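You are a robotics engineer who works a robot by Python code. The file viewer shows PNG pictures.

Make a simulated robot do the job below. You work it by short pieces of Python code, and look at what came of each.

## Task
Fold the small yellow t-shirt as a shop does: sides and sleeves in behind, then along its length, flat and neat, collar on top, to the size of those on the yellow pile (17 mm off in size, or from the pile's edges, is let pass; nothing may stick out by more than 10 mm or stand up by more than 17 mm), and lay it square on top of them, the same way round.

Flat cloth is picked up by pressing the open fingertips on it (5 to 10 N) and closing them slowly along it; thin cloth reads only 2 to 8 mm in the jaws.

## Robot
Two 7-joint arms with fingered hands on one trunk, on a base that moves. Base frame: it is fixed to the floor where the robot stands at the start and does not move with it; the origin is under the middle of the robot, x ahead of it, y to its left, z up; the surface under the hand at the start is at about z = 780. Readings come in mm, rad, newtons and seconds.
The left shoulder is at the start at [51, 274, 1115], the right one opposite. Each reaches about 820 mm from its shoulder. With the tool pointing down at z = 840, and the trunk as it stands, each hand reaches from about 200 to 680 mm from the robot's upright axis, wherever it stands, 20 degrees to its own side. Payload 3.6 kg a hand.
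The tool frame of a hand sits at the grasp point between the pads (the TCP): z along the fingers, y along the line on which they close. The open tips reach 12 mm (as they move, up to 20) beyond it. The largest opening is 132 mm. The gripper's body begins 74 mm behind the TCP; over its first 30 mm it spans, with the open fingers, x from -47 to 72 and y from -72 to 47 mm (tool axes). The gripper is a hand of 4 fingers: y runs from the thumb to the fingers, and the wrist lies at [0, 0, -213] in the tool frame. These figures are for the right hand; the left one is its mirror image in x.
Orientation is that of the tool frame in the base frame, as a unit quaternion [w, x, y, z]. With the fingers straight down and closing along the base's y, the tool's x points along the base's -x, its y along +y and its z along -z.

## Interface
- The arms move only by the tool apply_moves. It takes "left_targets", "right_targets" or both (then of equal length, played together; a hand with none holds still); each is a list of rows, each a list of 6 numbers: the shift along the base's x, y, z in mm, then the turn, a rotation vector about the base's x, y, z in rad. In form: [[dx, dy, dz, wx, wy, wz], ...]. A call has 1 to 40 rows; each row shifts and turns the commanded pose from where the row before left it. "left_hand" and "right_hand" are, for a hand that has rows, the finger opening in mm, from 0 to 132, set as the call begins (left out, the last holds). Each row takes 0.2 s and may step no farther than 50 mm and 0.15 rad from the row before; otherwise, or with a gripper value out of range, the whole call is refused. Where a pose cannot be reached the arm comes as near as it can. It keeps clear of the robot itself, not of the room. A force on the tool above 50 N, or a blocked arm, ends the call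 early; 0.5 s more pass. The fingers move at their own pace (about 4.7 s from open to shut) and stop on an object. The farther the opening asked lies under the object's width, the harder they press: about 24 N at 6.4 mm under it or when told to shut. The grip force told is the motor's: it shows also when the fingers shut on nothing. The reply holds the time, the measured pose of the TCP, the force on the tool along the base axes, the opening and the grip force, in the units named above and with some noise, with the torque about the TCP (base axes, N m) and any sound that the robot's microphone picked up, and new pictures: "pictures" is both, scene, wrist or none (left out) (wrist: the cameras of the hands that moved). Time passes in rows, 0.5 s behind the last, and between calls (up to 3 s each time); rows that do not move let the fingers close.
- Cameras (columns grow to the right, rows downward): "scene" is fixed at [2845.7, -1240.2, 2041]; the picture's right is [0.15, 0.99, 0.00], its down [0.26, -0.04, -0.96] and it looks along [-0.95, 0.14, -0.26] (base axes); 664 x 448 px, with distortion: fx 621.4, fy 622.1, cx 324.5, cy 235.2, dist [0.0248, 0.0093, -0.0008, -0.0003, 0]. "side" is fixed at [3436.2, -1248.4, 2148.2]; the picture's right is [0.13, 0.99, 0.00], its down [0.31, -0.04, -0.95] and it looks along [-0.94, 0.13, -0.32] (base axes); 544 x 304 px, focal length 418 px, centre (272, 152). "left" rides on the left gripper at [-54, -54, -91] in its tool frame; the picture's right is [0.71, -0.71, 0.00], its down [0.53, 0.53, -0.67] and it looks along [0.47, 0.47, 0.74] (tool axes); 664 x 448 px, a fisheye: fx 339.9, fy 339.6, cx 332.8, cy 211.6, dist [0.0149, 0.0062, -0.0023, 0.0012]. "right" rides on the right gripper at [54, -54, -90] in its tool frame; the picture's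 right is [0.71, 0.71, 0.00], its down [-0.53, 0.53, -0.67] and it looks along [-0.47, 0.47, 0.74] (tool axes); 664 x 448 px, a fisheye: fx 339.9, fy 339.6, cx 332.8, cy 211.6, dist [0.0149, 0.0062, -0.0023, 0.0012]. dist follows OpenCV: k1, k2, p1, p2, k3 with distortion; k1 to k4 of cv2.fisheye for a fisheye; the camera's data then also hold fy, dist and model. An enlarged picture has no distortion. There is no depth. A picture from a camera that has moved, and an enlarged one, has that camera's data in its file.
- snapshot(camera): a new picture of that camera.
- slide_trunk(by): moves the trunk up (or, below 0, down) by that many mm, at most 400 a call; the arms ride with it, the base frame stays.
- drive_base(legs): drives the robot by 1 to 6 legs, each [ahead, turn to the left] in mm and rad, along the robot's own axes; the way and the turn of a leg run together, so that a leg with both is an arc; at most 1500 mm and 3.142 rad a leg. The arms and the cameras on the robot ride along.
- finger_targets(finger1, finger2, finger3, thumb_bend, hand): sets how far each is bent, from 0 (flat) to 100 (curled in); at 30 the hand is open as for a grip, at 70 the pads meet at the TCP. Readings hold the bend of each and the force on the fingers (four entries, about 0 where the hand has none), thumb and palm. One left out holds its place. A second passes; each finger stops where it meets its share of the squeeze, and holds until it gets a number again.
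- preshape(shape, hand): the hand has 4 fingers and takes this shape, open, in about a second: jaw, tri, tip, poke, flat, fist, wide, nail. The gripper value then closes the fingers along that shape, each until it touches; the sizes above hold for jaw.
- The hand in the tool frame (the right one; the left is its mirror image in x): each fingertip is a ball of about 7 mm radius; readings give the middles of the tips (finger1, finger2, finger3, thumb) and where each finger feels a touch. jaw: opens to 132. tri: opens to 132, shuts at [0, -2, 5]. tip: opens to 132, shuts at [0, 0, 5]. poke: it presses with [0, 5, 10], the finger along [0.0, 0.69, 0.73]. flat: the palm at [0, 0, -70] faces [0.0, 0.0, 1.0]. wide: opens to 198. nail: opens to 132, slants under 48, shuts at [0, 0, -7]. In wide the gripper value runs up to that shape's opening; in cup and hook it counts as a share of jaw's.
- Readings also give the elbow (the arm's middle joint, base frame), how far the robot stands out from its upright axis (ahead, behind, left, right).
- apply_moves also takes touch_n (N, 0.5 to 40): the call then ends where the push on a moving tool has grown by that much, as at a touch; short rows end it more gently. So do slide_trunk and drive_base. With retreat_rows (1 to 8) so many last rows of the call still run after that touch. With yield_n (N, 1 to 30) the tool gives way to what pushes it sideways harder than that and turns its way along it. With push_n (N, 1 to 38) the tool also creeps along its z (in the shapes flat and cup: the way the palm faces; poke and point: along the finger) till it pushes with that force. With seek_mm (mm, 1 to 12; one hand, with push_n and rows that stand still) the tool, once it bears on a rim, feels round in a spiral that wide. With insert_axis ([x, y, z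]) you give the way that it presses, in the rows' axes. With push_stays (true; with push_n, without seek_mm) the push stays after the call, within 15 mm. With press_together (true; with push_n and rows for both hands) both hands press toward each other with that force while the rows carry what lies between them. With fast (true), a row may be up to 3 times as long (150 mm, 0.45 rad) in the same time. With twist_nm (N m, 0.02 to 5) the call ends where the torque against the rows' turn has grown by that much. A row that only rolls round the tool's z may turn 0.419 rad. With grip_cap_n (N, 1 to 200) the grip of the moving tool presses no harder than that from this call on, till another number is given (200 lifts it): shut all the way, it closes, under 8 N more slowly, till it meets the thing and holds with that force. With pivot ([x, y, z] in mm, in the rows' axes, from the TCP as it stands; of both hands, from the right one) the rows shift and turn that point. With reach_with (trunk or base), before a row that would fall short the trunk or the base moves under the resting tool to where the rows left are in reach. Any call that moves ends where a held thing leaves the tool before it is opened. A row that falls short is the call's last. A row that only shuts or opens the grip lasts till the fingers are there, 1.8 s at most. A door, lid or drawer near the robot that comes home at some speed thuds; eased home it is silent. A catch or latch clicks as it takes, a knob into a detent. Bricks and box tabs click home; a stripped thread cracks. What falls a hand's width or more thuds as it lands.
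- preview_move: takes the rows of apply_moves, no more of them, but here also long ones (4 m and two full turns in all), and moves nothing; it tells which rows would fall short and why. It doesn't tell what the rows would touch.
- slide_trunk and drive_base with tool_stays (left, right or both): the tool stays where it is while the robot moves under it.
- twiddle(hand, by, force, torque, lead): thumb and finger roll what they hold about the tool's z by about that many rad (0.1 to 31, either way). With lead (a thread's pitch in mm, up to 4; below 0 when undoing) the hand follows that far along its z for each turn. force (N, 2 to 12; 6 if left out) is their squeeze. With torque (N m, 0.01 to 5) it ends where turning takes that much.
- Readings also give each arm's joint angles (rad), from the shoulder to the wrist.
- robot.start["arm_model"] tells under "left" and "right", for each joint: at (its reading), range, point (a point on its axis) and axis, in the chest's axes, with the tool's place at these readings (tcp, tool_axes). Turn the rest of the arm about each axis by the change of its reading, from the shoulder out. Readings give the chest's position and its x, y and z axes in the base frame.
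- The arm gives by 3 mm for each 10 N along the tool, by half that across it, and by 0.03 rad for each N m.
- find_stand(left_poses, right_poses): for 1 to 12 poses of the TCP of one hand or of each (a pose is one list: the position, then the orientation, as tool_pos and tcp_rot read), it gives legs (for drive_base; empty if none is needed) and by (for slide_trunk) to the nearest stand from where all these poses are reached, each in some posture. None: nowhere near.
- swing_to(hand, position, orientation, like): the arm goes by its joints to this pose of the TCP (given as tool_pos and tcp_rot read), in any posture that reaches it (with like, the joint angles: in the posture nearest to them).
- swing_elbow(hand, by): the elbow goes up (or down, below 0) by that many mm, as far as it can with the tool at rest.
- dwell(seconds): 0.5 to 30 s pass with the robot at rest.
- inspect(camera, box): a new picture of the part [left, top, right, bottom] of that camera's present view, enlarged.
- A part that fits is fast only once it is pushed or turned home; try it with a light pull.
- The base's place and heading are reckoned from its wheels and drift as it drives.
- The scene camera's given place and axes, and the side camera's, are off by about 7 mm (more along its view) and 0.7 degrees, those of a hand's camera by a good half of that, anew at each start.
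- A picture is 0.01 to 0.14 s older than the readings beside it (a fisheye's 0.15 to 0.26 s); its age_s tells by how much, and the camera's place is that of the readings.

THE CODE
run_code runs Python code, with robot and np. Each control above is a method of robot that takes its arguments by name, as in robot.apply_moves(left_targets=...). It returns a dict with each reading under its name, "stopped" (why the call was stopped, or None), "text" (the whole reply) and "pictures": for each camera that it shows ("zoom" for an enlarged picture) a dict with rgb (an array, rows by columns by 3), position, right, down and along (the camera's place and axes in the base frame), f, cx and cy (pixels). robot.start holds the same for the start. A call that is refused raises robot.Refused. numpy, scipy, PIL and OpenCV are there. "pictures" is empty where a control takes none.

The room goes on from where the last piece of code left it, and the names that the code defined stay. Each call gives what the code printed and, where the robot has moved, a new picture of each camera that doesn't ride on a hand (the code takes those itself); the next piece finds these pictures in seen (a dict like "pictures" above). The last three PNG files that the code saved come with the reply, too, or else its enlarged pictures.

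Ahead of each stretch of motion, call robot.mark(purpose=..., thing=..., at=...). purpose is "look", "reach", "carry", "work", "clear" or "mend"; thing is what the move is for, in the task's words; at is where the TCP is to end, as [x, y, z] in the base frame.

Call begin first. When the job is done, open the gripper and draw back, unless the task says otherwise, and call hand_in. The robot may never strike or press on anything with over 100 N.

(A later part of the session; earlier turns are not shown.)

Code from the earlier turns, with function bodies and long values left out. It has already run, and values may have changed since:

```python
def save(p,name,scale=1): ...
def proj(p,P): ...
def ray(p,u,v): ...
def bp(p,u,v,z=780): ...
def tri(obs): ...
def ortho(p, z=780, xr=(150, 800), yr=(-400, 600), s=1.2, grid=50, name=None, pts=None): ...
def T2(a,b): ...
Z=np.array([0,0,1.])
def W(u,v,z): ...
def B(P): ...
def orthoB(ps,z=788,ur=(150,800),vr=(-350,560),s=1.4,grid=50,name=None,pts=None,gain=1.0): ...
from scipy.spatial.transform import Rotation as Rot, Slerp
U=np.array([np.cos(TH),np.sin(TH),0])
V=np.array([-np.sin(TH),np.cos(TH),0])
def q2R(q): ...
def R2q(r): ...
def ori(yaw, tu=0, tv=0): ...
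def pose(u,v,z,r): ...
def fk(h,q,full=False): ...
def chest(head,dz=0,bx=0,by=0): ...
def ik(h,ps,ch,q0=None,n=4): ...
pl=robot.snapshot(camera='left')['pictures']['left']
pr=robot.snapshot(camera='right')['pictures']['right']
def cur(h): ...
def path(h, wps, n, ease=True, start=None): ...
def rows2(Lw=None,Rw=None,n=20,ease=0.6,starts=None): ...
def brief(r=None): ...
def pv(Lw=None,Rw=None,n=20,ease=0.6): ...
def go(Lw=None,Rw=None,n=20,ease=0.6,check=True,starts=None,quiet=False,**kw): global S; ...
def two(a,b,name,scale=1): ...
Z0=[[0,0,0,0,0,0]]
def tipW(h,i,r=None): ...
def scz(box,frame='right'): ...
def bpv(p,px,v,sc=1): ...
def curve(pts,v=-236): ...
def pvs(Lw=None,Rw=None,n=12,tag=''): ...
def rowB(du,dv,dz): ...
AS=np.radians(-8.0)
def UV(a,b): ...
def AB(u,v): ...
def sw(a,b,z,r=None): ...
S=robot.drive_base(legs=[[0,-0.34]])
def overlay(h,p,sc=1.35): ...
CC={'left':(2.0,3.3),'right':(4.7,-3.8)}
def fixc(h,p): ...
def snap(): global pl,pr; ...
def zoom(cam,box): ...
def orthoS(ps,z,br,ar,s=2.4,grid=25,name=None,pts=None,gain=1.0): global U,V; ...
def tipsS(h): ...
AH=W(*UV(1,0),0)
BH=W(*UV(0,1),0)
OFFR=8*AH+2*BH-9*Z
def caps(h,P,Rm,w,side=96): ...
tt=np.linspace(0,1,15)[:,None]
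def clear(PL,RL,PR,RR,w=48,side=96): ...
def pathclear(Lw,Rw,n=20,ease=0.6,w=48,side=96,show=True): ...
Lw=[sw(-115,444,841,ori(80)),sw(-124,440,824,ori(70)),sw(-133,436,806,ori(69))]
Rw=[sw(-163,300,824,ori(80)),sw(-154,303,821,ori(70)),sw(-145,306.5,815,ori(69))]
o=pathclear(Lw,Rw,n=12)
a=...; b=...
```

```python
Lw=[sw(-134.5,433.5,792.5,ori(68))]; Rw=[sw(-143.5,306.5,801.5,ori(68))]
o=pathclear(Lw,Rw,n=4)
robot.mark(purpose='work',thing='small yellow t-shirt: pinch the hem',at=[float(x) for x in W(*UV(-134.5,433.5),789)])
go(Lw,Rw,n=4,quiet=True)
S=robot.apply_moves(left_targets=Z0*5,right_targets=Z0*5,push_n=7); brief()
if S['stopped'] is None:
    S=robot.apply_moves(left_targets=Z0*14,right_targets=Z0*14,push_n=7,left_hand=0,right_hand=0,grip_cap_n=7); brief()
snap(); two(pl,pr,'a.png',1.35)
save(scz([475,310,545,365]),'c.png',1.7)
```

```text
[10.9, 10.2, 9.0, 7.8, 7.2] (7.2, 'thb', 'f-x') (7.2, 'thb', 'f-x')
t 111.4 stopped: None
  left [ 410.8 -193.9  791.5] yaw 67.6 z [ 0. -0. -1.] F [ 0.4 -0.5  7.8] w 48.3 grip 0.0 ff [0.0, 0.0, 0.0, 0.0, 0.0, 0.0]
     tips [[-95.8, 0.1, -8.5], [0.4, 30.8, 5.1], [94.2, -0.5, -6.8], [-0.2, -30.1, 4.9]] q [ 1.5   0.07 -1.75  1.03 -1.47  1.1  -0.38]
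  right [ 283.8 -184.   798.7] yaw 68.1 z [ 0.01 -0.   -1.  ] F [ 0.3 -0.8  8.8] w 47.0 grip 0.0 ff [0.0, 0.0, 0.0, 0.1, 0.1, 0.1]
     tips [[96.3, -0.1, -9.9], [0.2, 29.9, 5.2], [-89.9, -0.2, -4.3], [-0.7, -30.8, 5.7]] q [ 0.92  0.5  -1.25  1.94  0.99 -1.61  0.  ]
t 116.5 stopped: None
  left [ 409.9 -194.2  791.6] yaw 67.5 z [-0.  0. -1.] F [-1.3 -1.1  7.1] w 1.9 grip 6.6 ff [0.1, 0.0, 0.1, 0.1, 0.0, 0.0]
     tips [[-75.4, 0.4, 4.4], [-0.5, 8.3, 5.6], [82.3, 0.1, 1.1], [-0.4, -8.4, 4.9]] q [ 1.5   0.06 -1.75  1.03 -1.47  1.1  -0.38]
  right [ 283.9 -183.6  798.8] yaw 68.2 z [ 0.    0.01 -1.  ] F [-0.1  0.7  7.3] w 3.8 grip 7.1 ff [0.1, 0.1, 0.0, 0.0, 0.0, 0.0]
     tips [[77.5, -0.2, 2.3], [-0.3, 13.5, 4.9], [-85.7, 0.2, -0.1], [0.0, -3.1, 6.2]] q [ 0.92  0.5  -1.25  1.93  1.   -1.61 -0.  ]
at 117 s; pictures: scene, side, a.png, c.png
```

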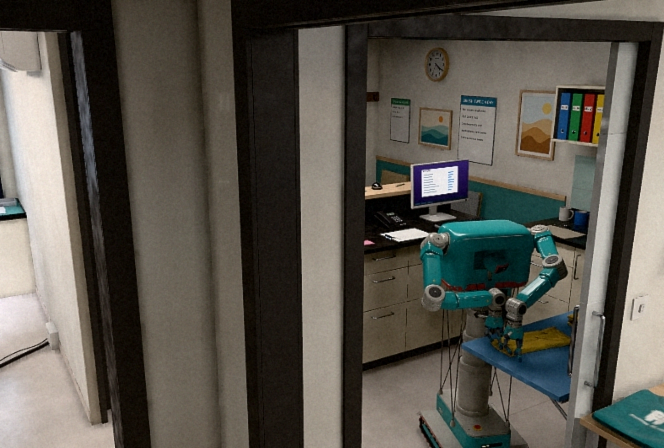

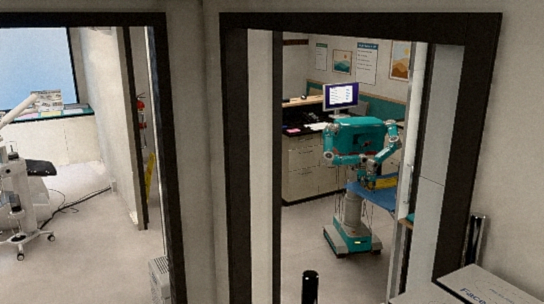

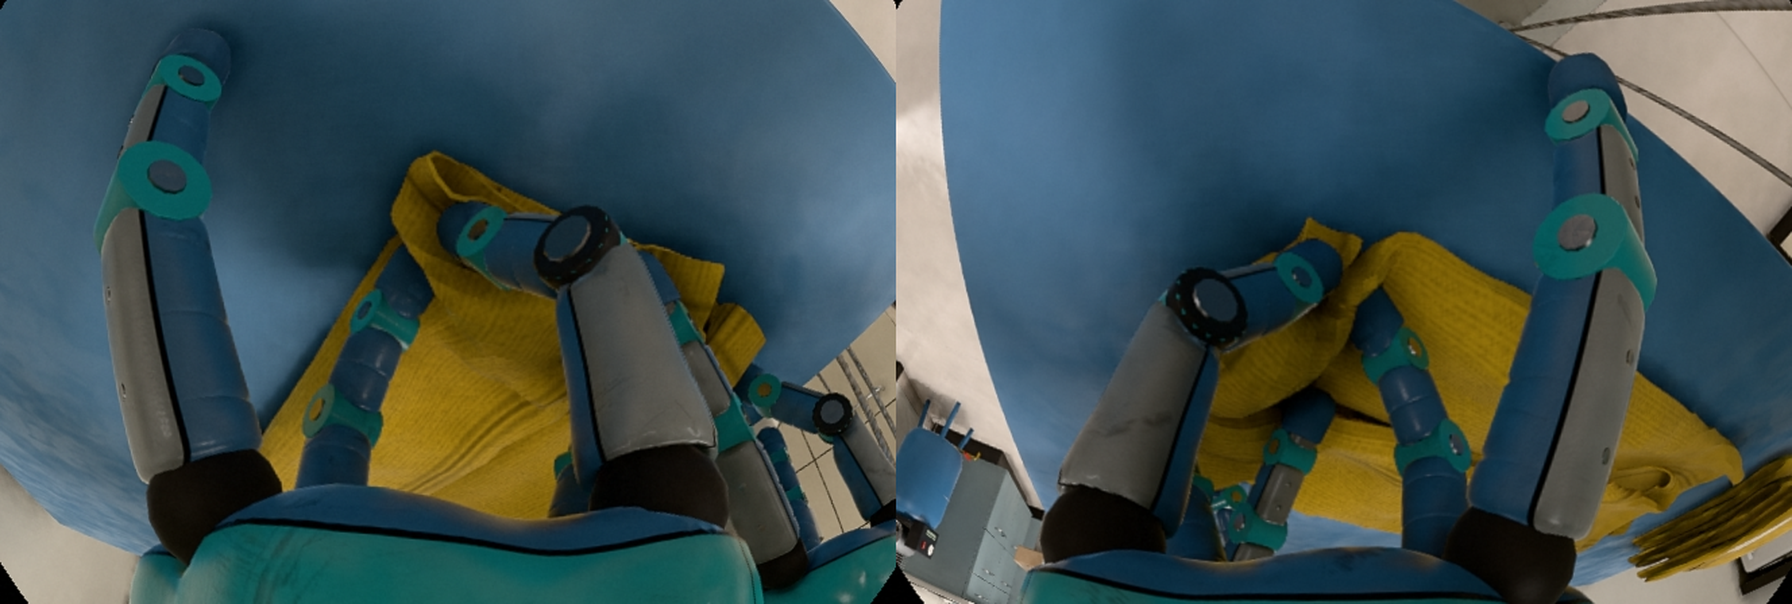

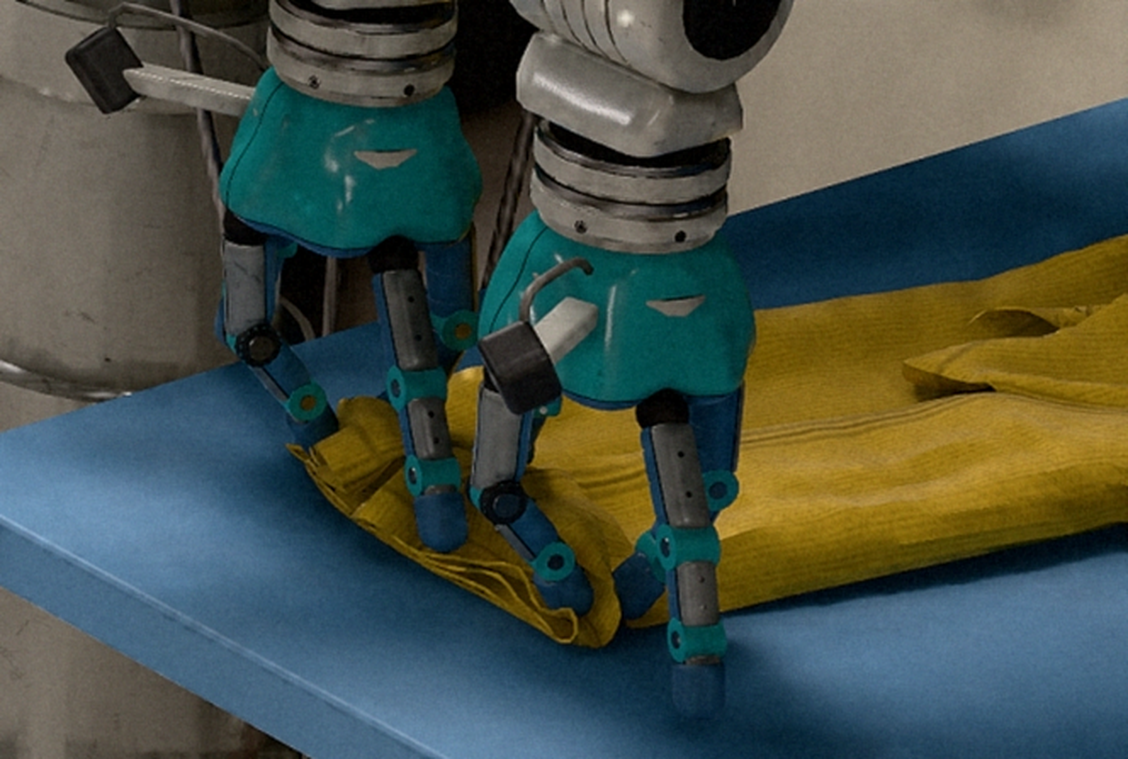

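```python
S=robot.apply_moves(left_targets=Z0*2,right_targets=Z0*2,left_hand=0,right_hand=0,grip_cap_n=18)
robot.mark(purpose='work',thing='small yellow t-shirt: fold along its length, hem to the shoulders',at=[float(x) for x in W(*UV(155,433),825)])
wp=[(-126,812),(-100,848),(-50,892),(10,914)]
Lw=[sw(a,434,z,ori(68)) for a,z in wp]; Rw=[sw(a-9,306,z+8,ori(68)) for a,z in wp]
pathclear(Lw,Rw,n=14,w=0,side=77)
go(Lw,Rw,n=14,ease=0.6)
snap(); two(pl,pr,'a.png',1.35)
save(scz([490,295,580,370]),'c.png',1.8)
```

```text
[11.0, 11.5, 12.2, 12.9, 12.9, 12.5, 12.5, 12.5, 12.5, 12.5, 12.5, 12.5, 12.5, 12.5, 12.5] (11.0, 'f+x', 'f-x') (12.5, 'f+x', 'f-x')
t 120.8 stopped: None
  left [431.6 -50.3 911.3] yaw 68.0 z [-0.  0. -1.] F [-0.2 -0.3 -0.1] w 2.1 grip 17.8 ff [0.0, 0.1, 0.0, 0.1, 0.1, 0.1]
     tips [[-75.6, 0.4, 3.9], [0.1, 8.6, 5.7], [84.6, 0.6, 0.3], [0.2, -7.1, 4.8]] q [ 1.68  0.67 -1.72  1.78 -1.46  1.14 -0.22]
  right [303.3 -42.2 919.3] yaw 68.0 z [-0.01 -0.   -1.  ] F [ 0.1 -0.1  0.3] w 3.8 grip 17.9 ff [0.0, 0.0, 0.1, 0.0, 0.0, 0.1]
     tips [[75.9, 0.1, 4.2], [0.0, 11.7, 5.7], [-75.5, 0.4, 4.3], [0.0, -3.1, 6.2]] q [ 1.3   0.13 -1.2   1.76  1.27 -1.74  0.28]
at 121 s; pictures: scene, side, a.png, c.png
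```

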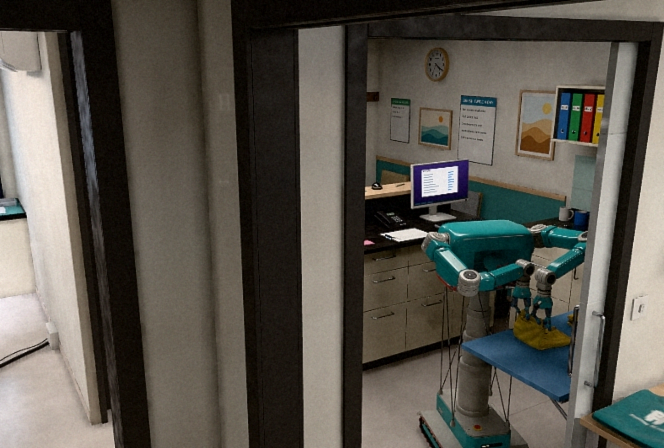

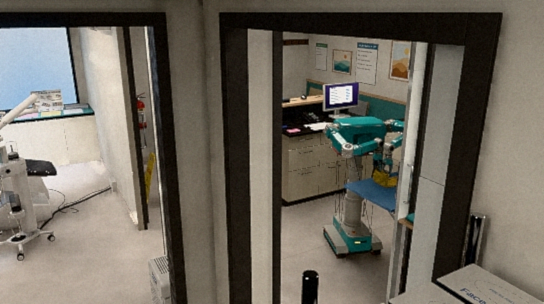

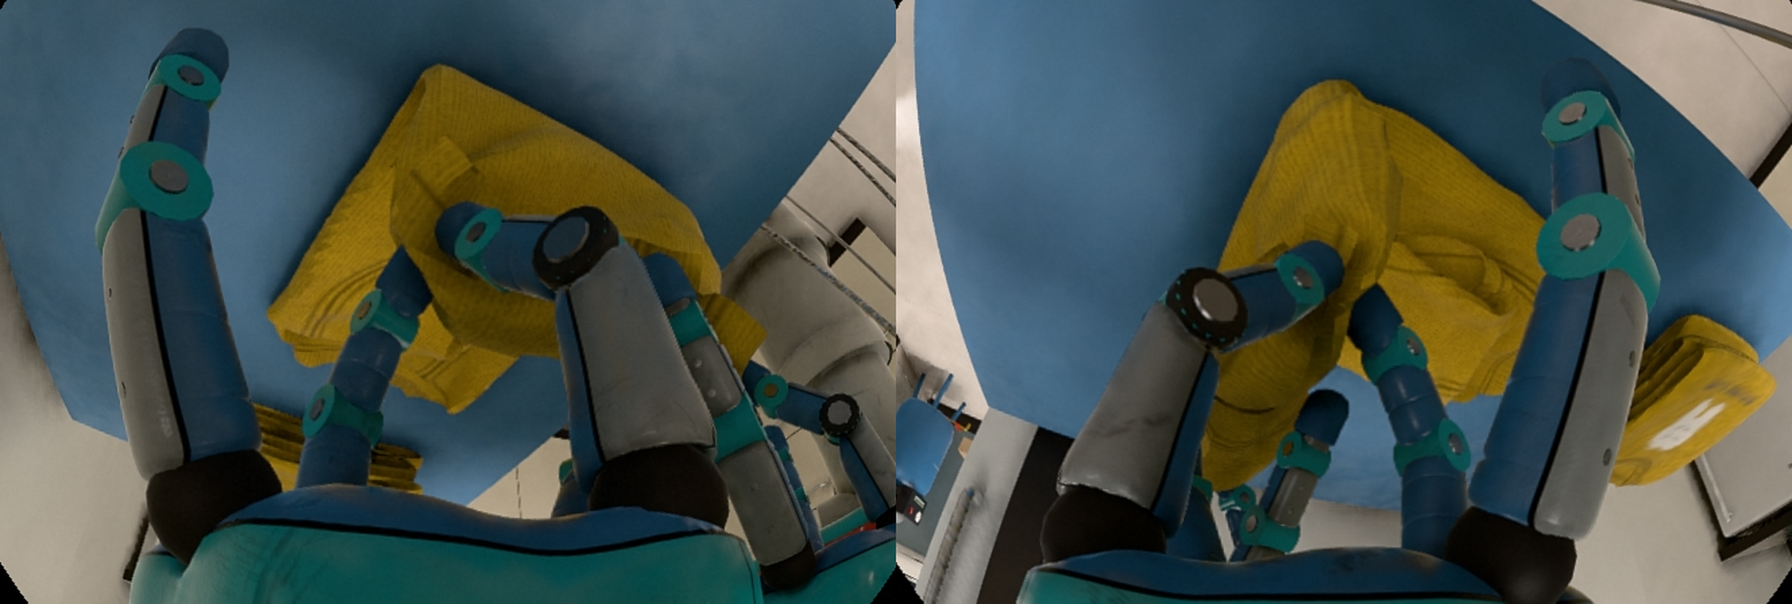

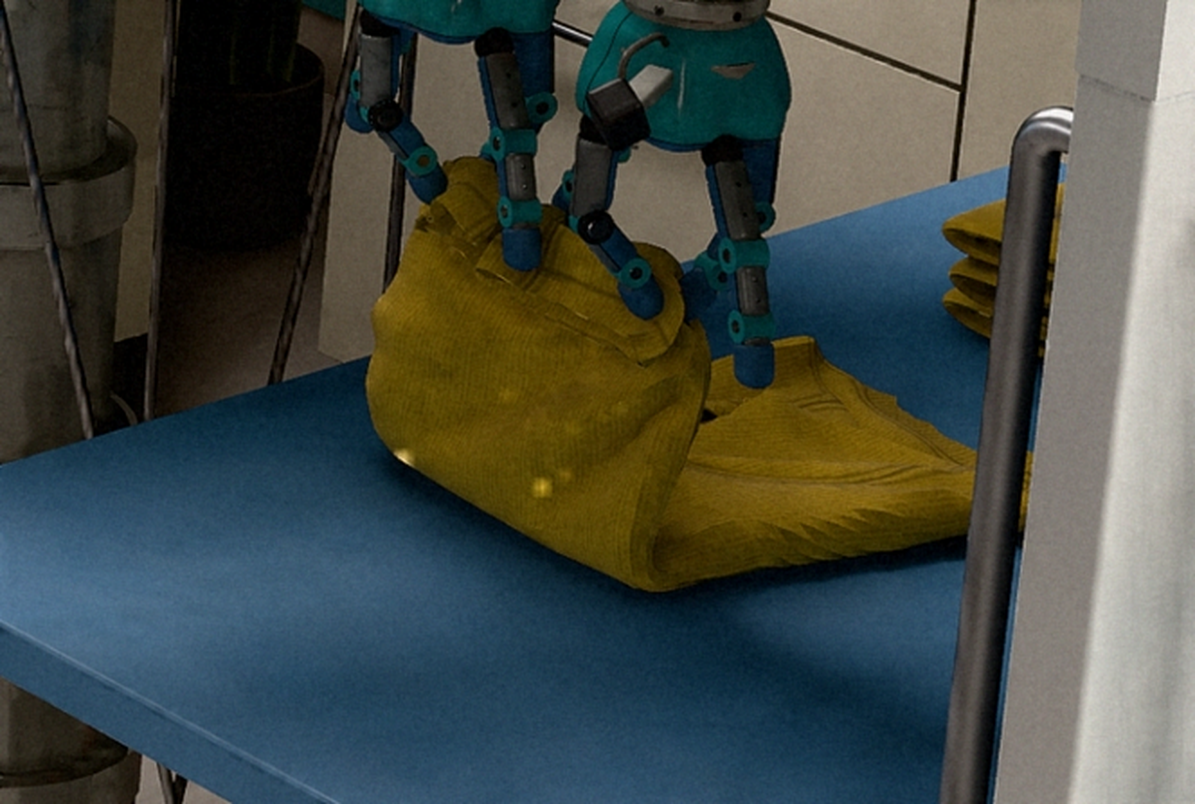

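```python
def chest_now(dh=0,dz=0):
    c=np.array(S['chest position']); A=np.array(S['chest axes']).T; x,y,hd=S['robot x, y, heading']
    o=np.array([x+46*np.cos(hd),y+46*np.sin(hd),0]); Rz=Rot.from_rotvec([0,0,dh]).as_matrix()
    return o+Rz@(c-o)+[0,0,dz], Rz@A
def segd(a,b,c,d):
    return np.linalg.norm((a+(b-a)*tt)[:,None]-(c+(d-c)*tt)[None],axis=2).min()
def armcheck(pL,pR,dh=0,dz=0,q0=None):
    ch=chest_now(dh,dz); out={}
    for h,p in (('left',pL),('right',pR)):
        e,q=ik(h,p,ch,(q0 or {}).get(h,S[h+'_joint angles']),n=1); P,M,pts=fk(h,q,True)
        out[h]=(e,q,ch[0]+ch[1]@pts[3],ch[0]+ch[1]@pts[5],np.array(p[:3]))
    l,r=out['left'],out['right']
    dn=lambda x:x[3]+(x[4]-x[3])*0.55
    print(f'dh {dh:.2f} err',round(l[0]),round(r[0]),'j2',l[1][1].round(2),r[1][1].round(2),'j4',l[1][3].round(2),r[1][3].round(2),'j7',l[1][6].round(2),r[1][6].round(2),'| Lfore-Rhand',round(segd(l[2],l[3],r[3],dn(r))),'Rfore-Lhand',round(segd(r[2],r[3],l[3],dn(l))),'fore-fore',round(segd(l[2],l[3],r[2],r[3])),'elbows',B(l[2]).round(),B(r[2]).round())
    return out
pL=S['left_tool_pos']+S['left_tcp_rot']; pR=S['right_tool_pos']+S['right_tcp_rot']
print(B(S['left_elbow']),B(S['right_elbow']))
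for dh in (0,0.2,0.3,0.38): armcheck(pL,pR,dh)
for dh in (0.3,0.38): armcheck(pose(*UV(155,434),825,ori(68)),pose(*UV(146,306),833,ori(68)),dh)
armcheck(pose(*UV(-134,434),791,ori(68)),pose(*UV(-143,306),799,ori(68)),0);
```

```text
[ 445.51445903  213.50287304 1243.        ] [ 245.03901679 -322.45385755 1095.        ]
dh 0.00 err 0 0 j2 0.67 0.13 j4 1.78 1.75 j7 -0.22 0.28 | Lfore-Rhand 128 Rfore-Lhand 128 fore-fore 128 elbows [ 445.  213. 1242.] [ 245. -323. 1094.]
dh 0.20 err 0 0 j2 0.44 0.27 j4 1.54 1.91 j7 -0.43 0.46 | Lfore-Rhand 125 Rfore-Lhand 128 fore-fore 125 elbows [ 392.  217. 1227.] [ 296. -327. 1084.]
dh 0.30 err 0 0 j2 0.32 0.35 j4 1.41 1.99 j7 -0.53 0.55 | Lfore-Rhand 121 Rfore-Lhand 127 fore-fore 121 elbows [ 364.  214. 1219.] [ 323. -326. 1080.]
dh 0.38 err 0 0 j2 0.22 0.4 j4 1.31 2.05 j7 -0.62 0.62 | Lfore-Rhand 118 Rfore-Lhand 125 fore-fore 118 elbows [ 341.  209. 1213.] [ 343. -323. 1076.]
dh 0.30 err 0 0 j2 0.62 -0.11 j4 1.61 1.3 j7 -0.64 0.38 | Lfore-Rhand 118 Rfore-Lhand 129 fore-fore 118 elbows [ 361.  324. 1187.] [ 295. -186. 1062.]
dh 0.38 err 0 0 j2 0.53 -0.04 j4 1.51 1.37 j7 -0.73 0.45 | Lfore-Rhand 114 Rfore-Lhand 129 fore-fore 114 elbows [ 339.  320. 1179.] [ 316. -187. 1057.]
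dh 0.00 err 0 0 j2 0.07 0.53 j4 1.03 1.93 j7 -0.37 0.07 | Lfore-Rhand 127 Rfore-Lhand 129 fore-fore 127 elbows [ 386.   66. 1131.] [ 171. -449. 1046.]
at 121 s; pictures: none, as the robot has not moved
```

```python
S=robot.drive_base(legs=[[0,0.37]],tool_stays='both'); brief(); print(S['robot x, y, heading'])
print(AB(*cur('left')[0][:2]),AB(*cur('right')[0][:2]))
snap(); za=zoom('left',[130,150,430,400]); zb=zoom('right',[330,130,640,400])
a=orthoS([pl,za],783,(260,500),(-40,300),s=2.5,grid=20); b=orthoS([pr,zb],792,(260,500),(-40,300),s=2.5,grid=20); two(a,b,'b.png')
zs=scz([490,295,580,370],'left'); save(zs,'c.png',1.8)
```

```text
t 125.1 stopped: None
  left [431.9 -44.7 911.3] yaw 69.0 z [-0. -0. -1.] F [-0.3 -0.1 -0.1] w 2.1 grip 18.0 ff [0.0, 0.0, 0.0, 0.0, 0.0, 0.0]
     tips [[-75.6, 0.4, 3.9], [0.1, 8.6, 5.7], [84.6, 0.6, 0.3], [0.2, -7.1, 4.8]] q [ 1.7   0.26 -1.62  1.38 -1.41  1.24 -0.57]
  right [302.2 -38.5 919.3] yaw 68.3 z [-0.01 -0.   -1.  ] F [0.  0.1 0.2] w 3.8 grip 17.7 ff [0.1, 0.0, 0.0, 0.0, 0.0, 0.0]
     tips [[75.9, 0.1, 4.2], [0.0, 11.7, 5.7], [-75.5, 0.4, 4.3], [0.0, -3.1, 6.2]] q [ 1.17  0.38 -1.14  2.05  1.27 -1.8   0.64]
[11.7, -20.9, 0.418]
(np.float64(15.788973645506516), np.float64(433.88380738536614)) (np.float64(3.970480030463598), np.float64(304.60668950029265))
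at 125 s; pictures: scene, side, b.png, c.png
```

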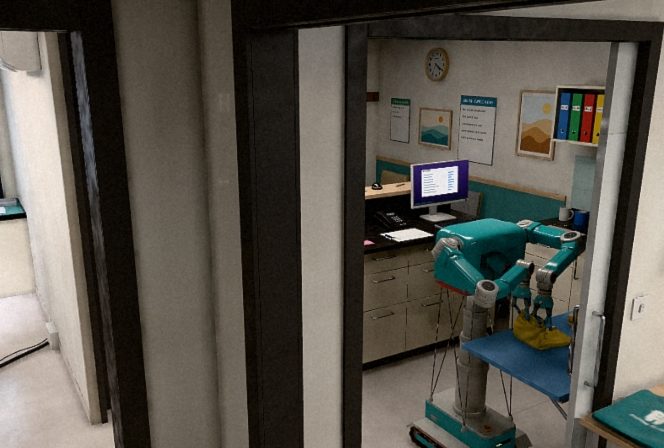

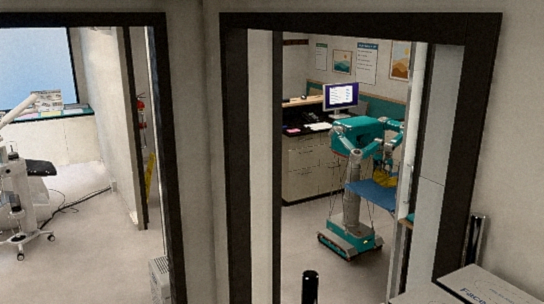

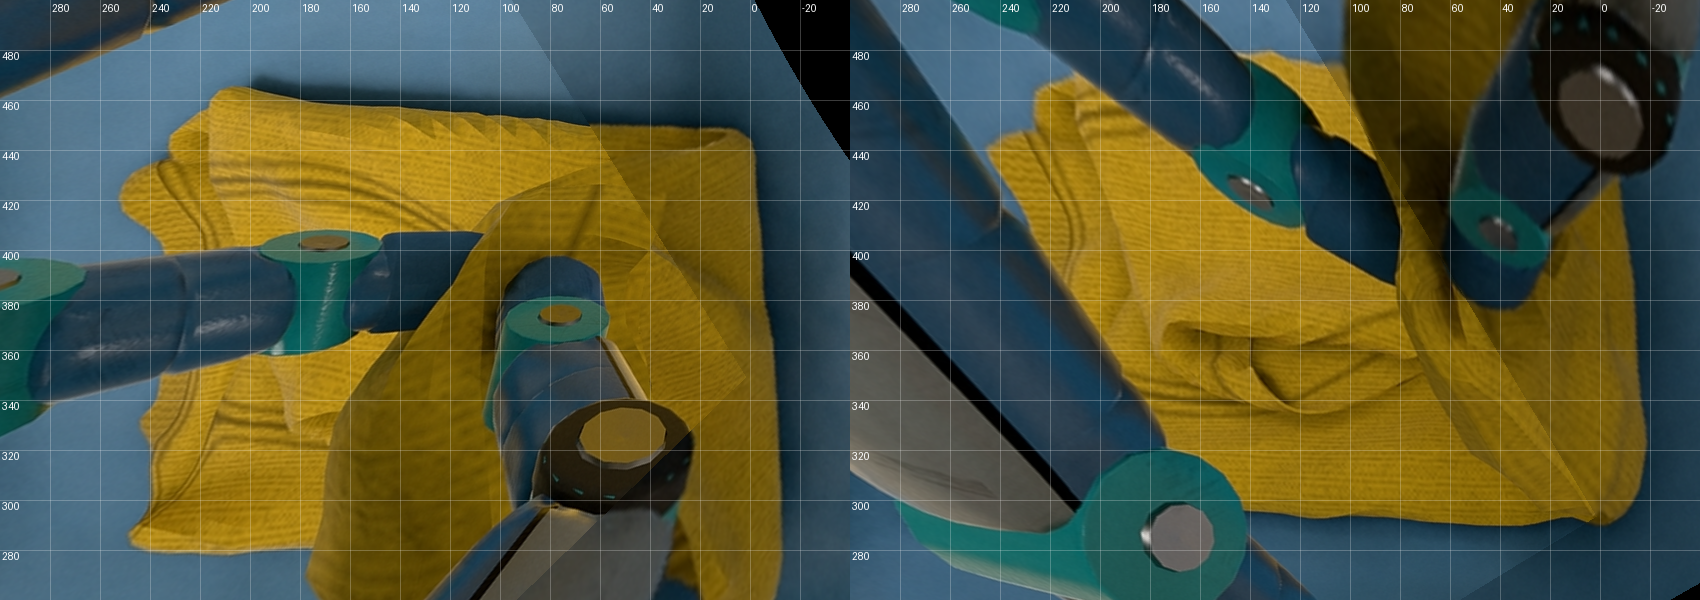

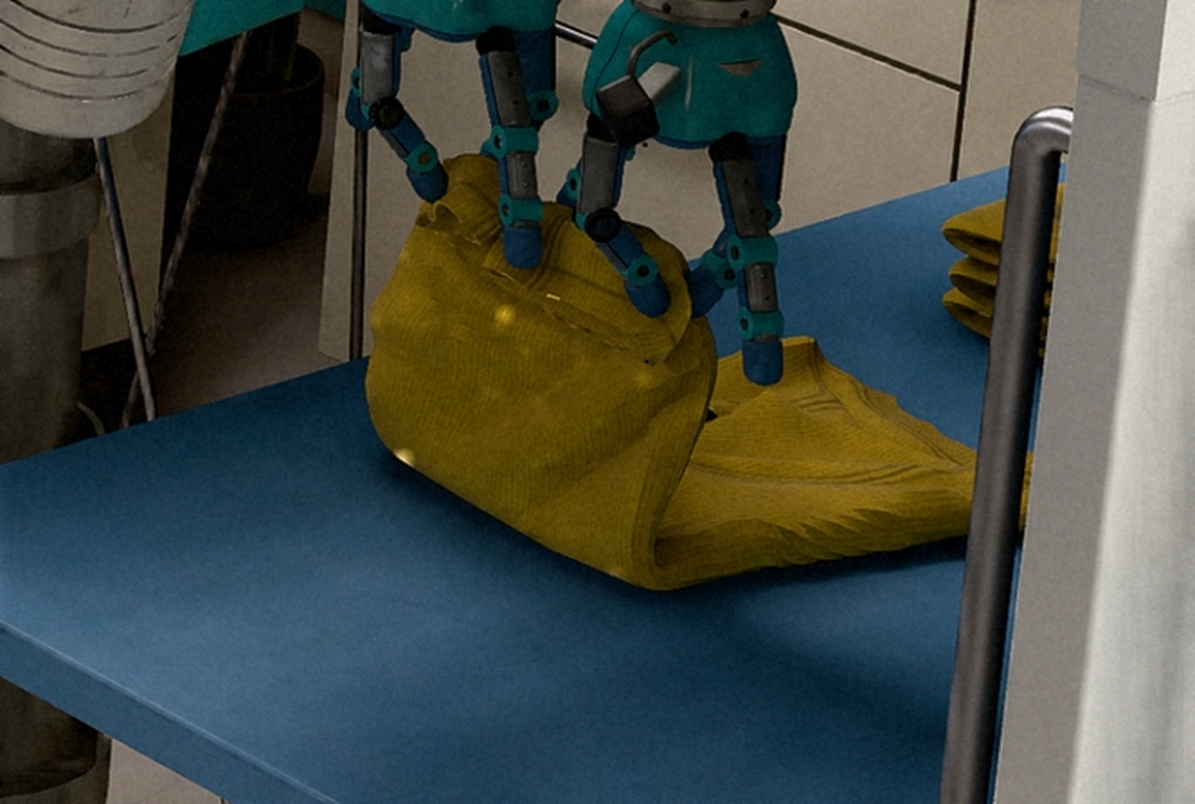

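```python
wp=[(70,436,899),(120,439,864),(150,441,829)]
Lw=[sw(a,b,z,ori(68)) for a,b,z in wp]; Rw=[sw(a-9,b-128.5,z+8,ori(68)) for a,b,z in wp]
pathclear(Lw,Rw,n=12,w=0,side=80)
go(Lw,Rw,n=12,ease=0.6)
snap(); za=zoom('left',[200,0,664,300]); zb=zoom('right',[0,0,460,300])
a=orthoS([pl,za],790,(260,500),(-40,300),s=2.5,grid=20); b=orthoS([pr,zb],799,(260,500),(-40,300),s=2.5,grid=20); two(a,b,'b.png')
two(pl,pr,'a.png',1.35)
zs=scz([505,305,580,365],'left'); save(zs,'c.png',1.8)
print(B(pl['position']),B(pr['position']))
```

```text
[14.2, 13.8, 13.4, 13.0, 12.7, 12.6, 12.5, 12.6, 12.7, 12.7, 12.7, 12.7, 12.7] (12.5, 'f+x', 'f-x') (12.7, 'f+x', 'f-x')
t 128.0 stopped: None
  left [456.9  87.7 828.7] yaw 68.1 z [-0. -0. -1.] F [-0.3 -0.4  0.1] w 2.1 grip 18.0 ff [0.0, 0.0, 0.0, 0.0, 0.0, 0.0]
     tips [[-75.6, 0.4, 3.9], [0.1, 8.6, 5.7], [84.6, 0.6, 0.3], [0.2, -7.1, 4.8]] q [ 1.5   0.53 -1.74  1.51 -1.55  1.09 -0.73]
  right [329.5  96.1 837. ] yaw 68.3 z [-0. -0. -1.] F [ 0.1 -0.1  0.2] w 3.8 grip 18.0 ff [0.1, 0.0, 0.0, 0.1, 0.0, 0.0]
     tips [[75.9, 0.1, 4.2], [0.0, 11.7, 5.7], [-75.5, 0.4, 4.3], [0.0, -3.1, 6.2]] q [ 1.25 -0.02 -1.31  1.39  1.17 -1.56  0.46]
[483.45379698  19.57691166 921.20779   ] [255.43266648  69.93321713 924.56904   ]
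at 128 s; pictures: scene, side, b.png, a.png, c.png
```

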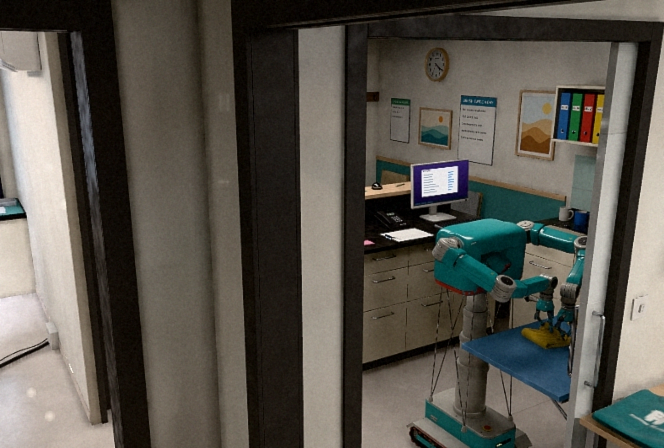

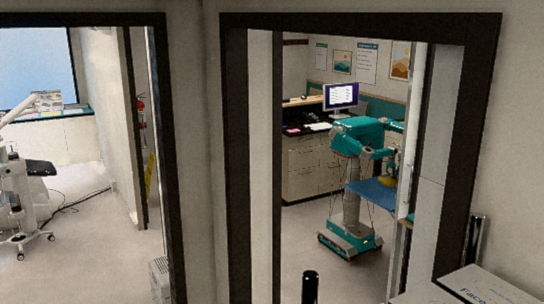

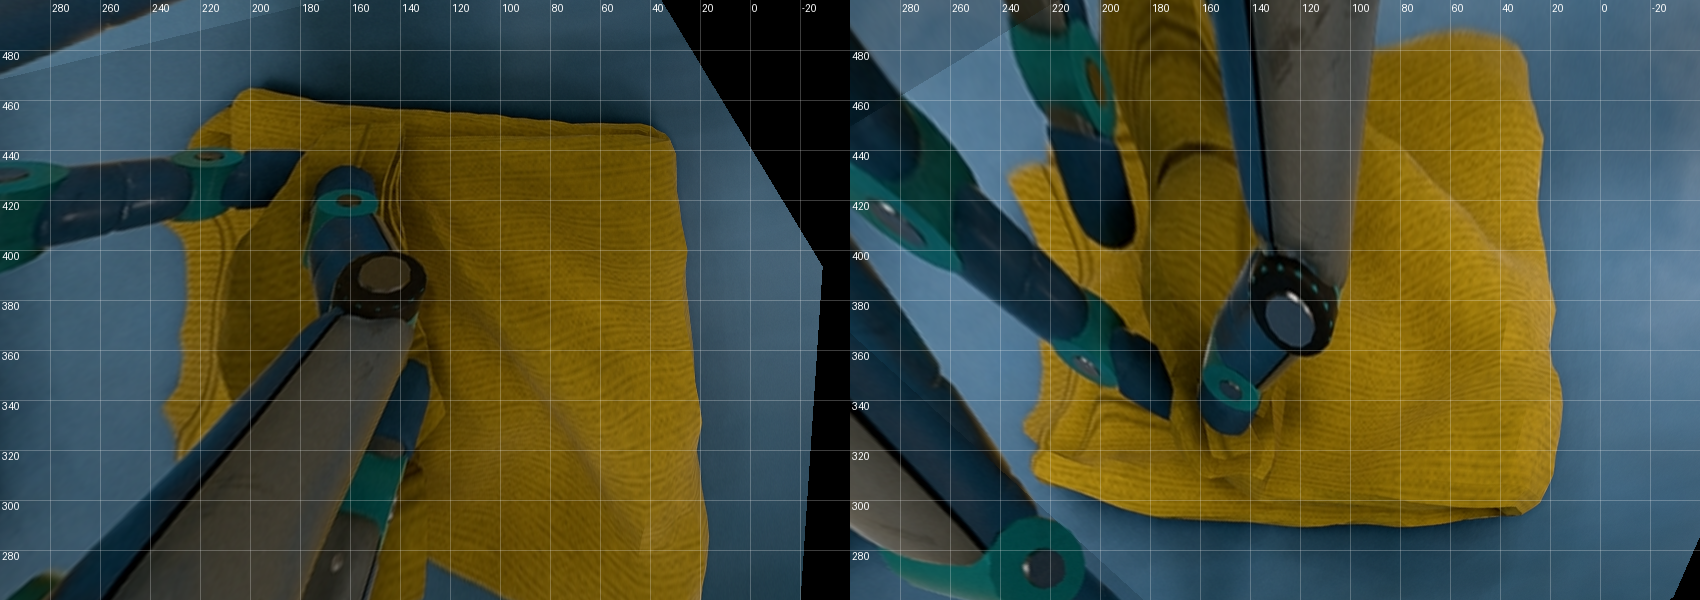

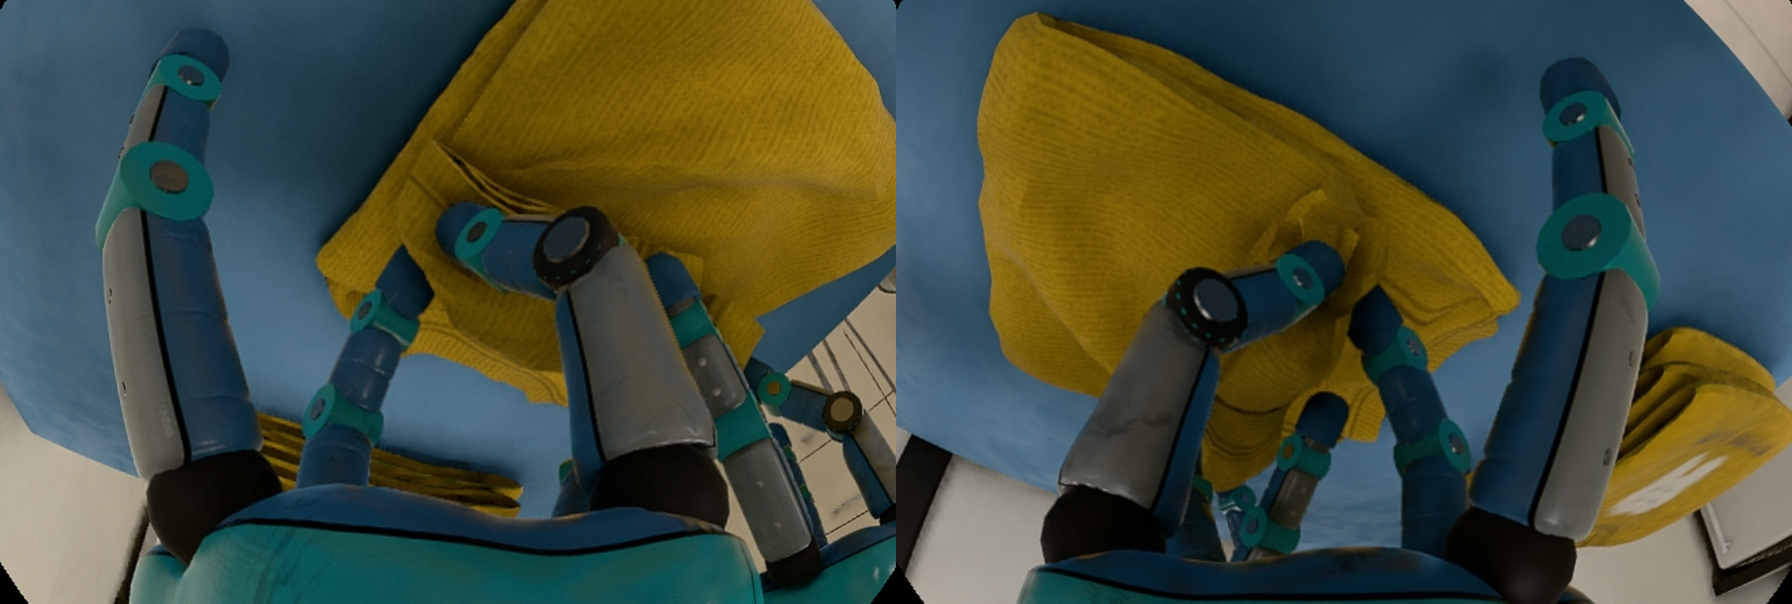

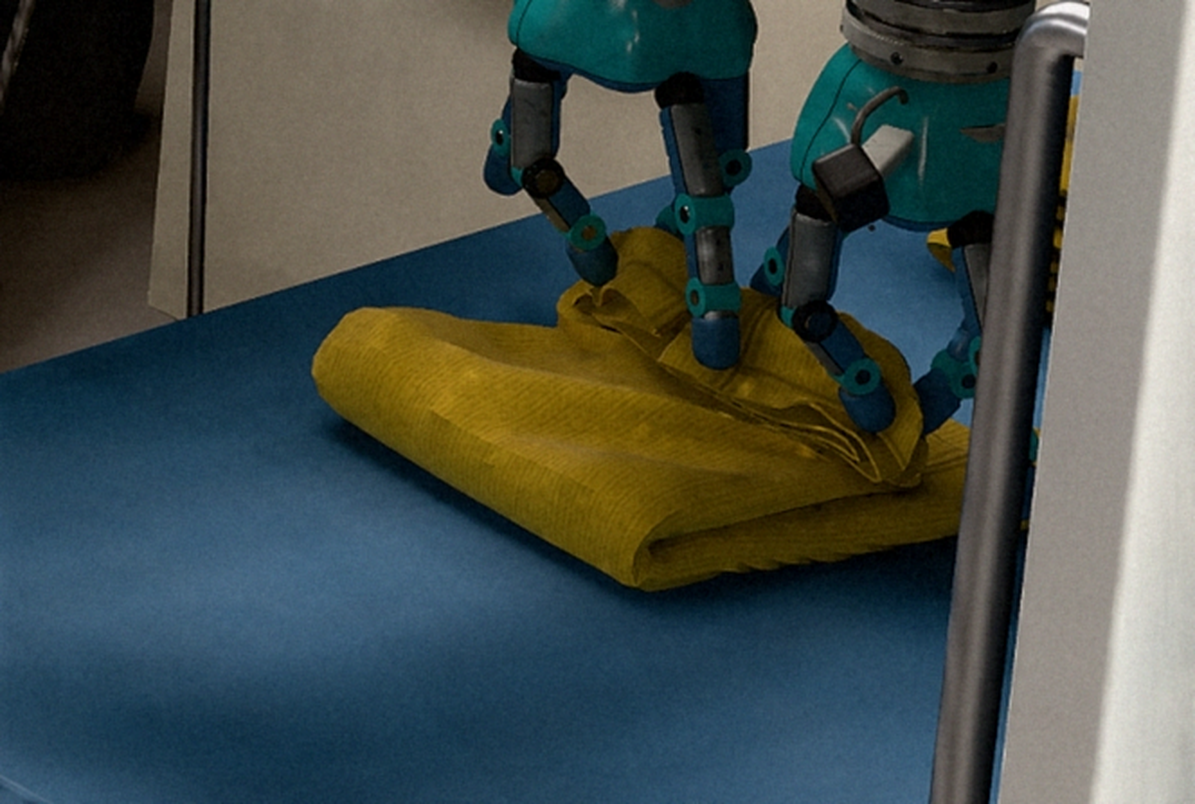

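```python
robot.mark(purpose='clear',thing='small yellow t-shirt',at=[float(x) for x in W(*UV(150,441),850)])
mv=lambda da,dz:[float(x) for x in np.r_[AH*da+Z*dz,0,0,0]]
S=robot.apply_moves(left_targets=[mv(1,-1)]*6,right_targets=[mv(1,-1)]*6,left_hand=34,right_hand=34); brief()
snap(); two(pl,pr,'a.png',1.35)
zs=scz([505,305,580,365],'left'); save(zs,'c.png',1.8)
```

```text
t 129.7 stopped: None
  left [458.3  93.1 822.8] yaw 68.1 z [-0. -0. -1.] F [ 0.  -0.4  0.1] w 35.8 grip 0.0 ff [0.0, 0.1, 0.0, 0.0, 0.1, 0.0]
     tips [[-94.2, 0.0, -7.3], [-0.1, 24.1, 5.4], [95.9, 0.2, -8.3], [0.4, -23.7, 4.4]] q [ 1.49  0.54 -1.74  1.5  -1.56  1.08 -0.74]
  right [330.  102.2 831.5] yaw 68.2 z [-0. -0. -1.] F [ 0.1  0.3 -0.1] w 35.5 grip 0.1 ff [0.0, 0.0, 0.0, 0.1, 0.1, 0.1]
     tips [[96.2, 0.6, -10.1], [-0.1, 24.1, 5.6], [-93.7, -0.1, -7.8], [-0.7, -23.8, 5.6]] q [ 1.25 -0.04 -1.32  1.35  1.16 -1.54  0.45]
at 130 s; pictures: scene, side, a.png, c.png
```

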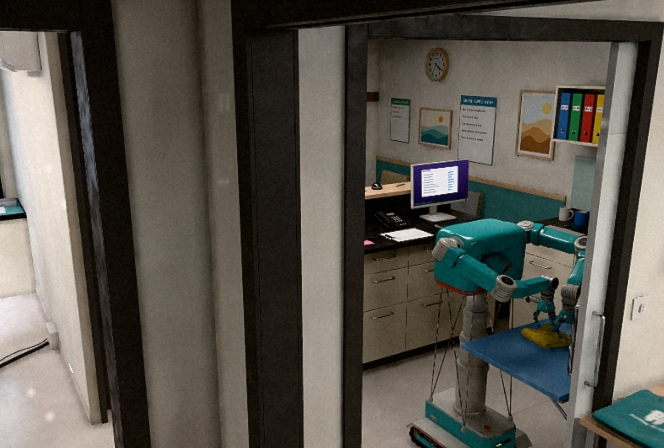

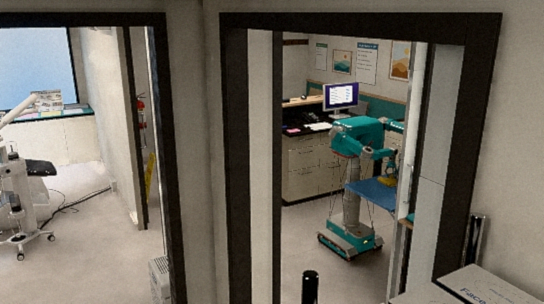

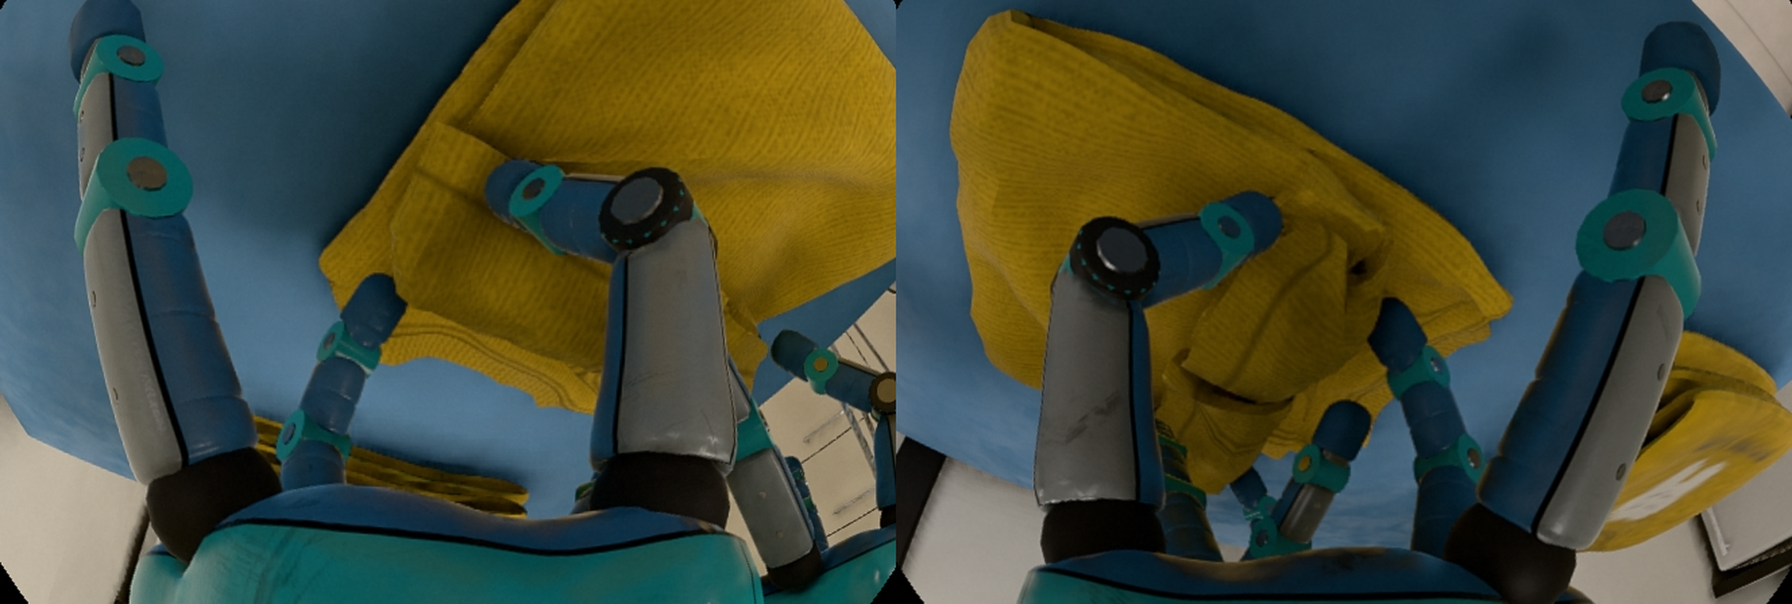

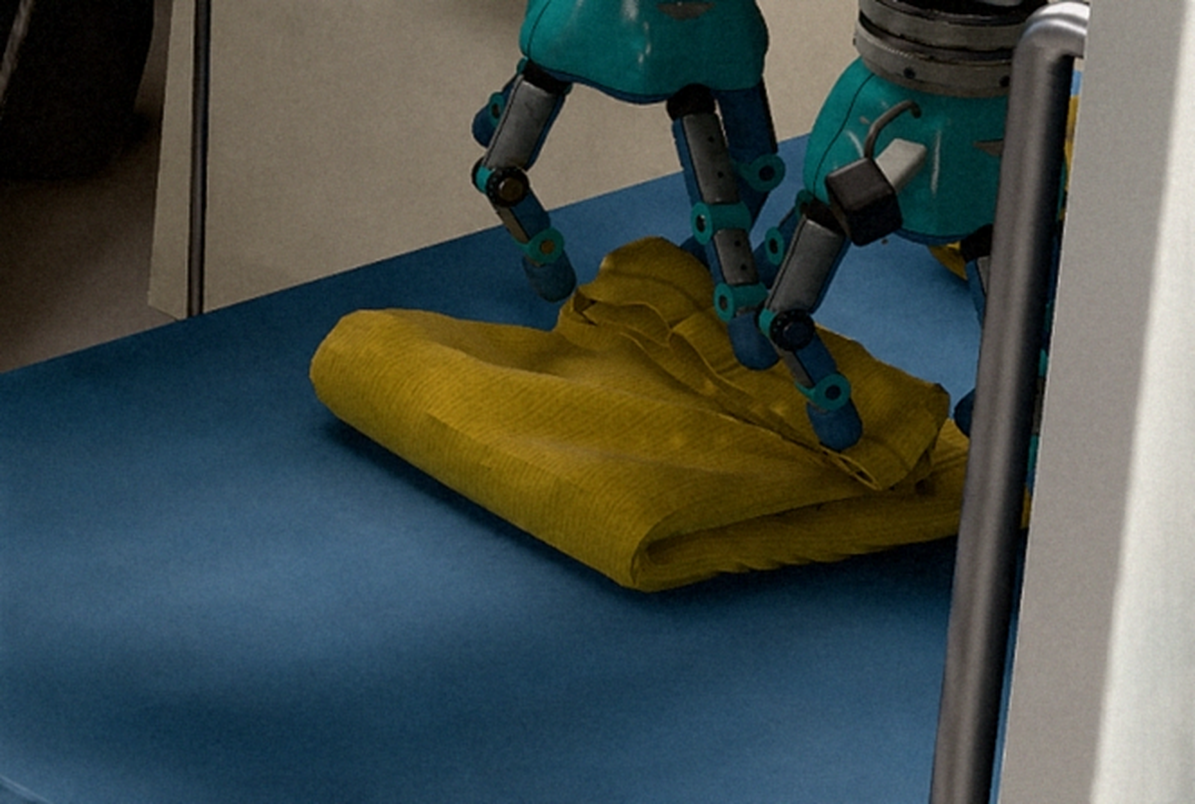

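```python
def oS(yaw,th): return ori(yaw,th*0.139,th*0.99)
wp=[(146,817,0),(163.5,817,5),(202,818,13),(240,817,22)]
Lw=[sw(a,440,z,oS(68,t)) for a,z,t in wp]; Rw=[sw(a-9,312,z+9,oS(68,t)) for a,z,t in wp]
o=pathclear(Lw,Rw,n=14,w=35)
robot.mark(purpose='work',thing='small yellow t-shirt: smooth the hem flat',at=[float(x) for x in W(*UV(240,440),817)])
go(Lw,Rw,n=14,ease=0.3)
snap(); two(pl,pr,'a.png',1.35)
zs=scz([505,305,580,365],'left'); save(zs,'c.png',1.8)
```

```text
[7.9, 7.7, 7.6, 7.5, 7.5, 7.5, 7.5, 7.5, 7.5, 7.5, 7.5, 7.5, 7.5, 7.5, 7.5] (7.5, 'f+x', 'f2b') (7.5, 'f+x', 'f2b')
t 133.0 stopped: None
  left [469.5 176.4 816.9] yaw 67.0 z [ 0.06  0.37 -0.93] F [ 0.4 -0.1 -0.1] w 36.0 grip 0.0 ff [0.0, 0.0, 0.0, 0.0, 0.0, 0.1]
     tips [[-94.2, 0.0, -7.3], [-0.1, 24.1, 5.4], [95.9, 0.2, -8.3], [0.4, -23.7, 4.4]] q [ 1.56  0.49 -1.92  1.48 -1.67  1.27 -0.66]
  right [341.7 185.8 825.5] yaw 66.5 z [ 0.05  0.37 -0.93] F [1.2 0.2 0.7] w 35.5 grip 0.1 ff [0.0, 0.0, 0.0, 0.1, 0.1, 0.0]
     tips [[95.9, 0.0, -9.3], [-0.1, 24.1, 5.6], [-93.7, -0.1, -7.8], [-0.7, -23.8, 5.6]] q [ 1.16 -0.09 -1.28  1.29  0.98 -1.18  0.42]
at 133 s; pictures: scene, side, a.png, c.png
```

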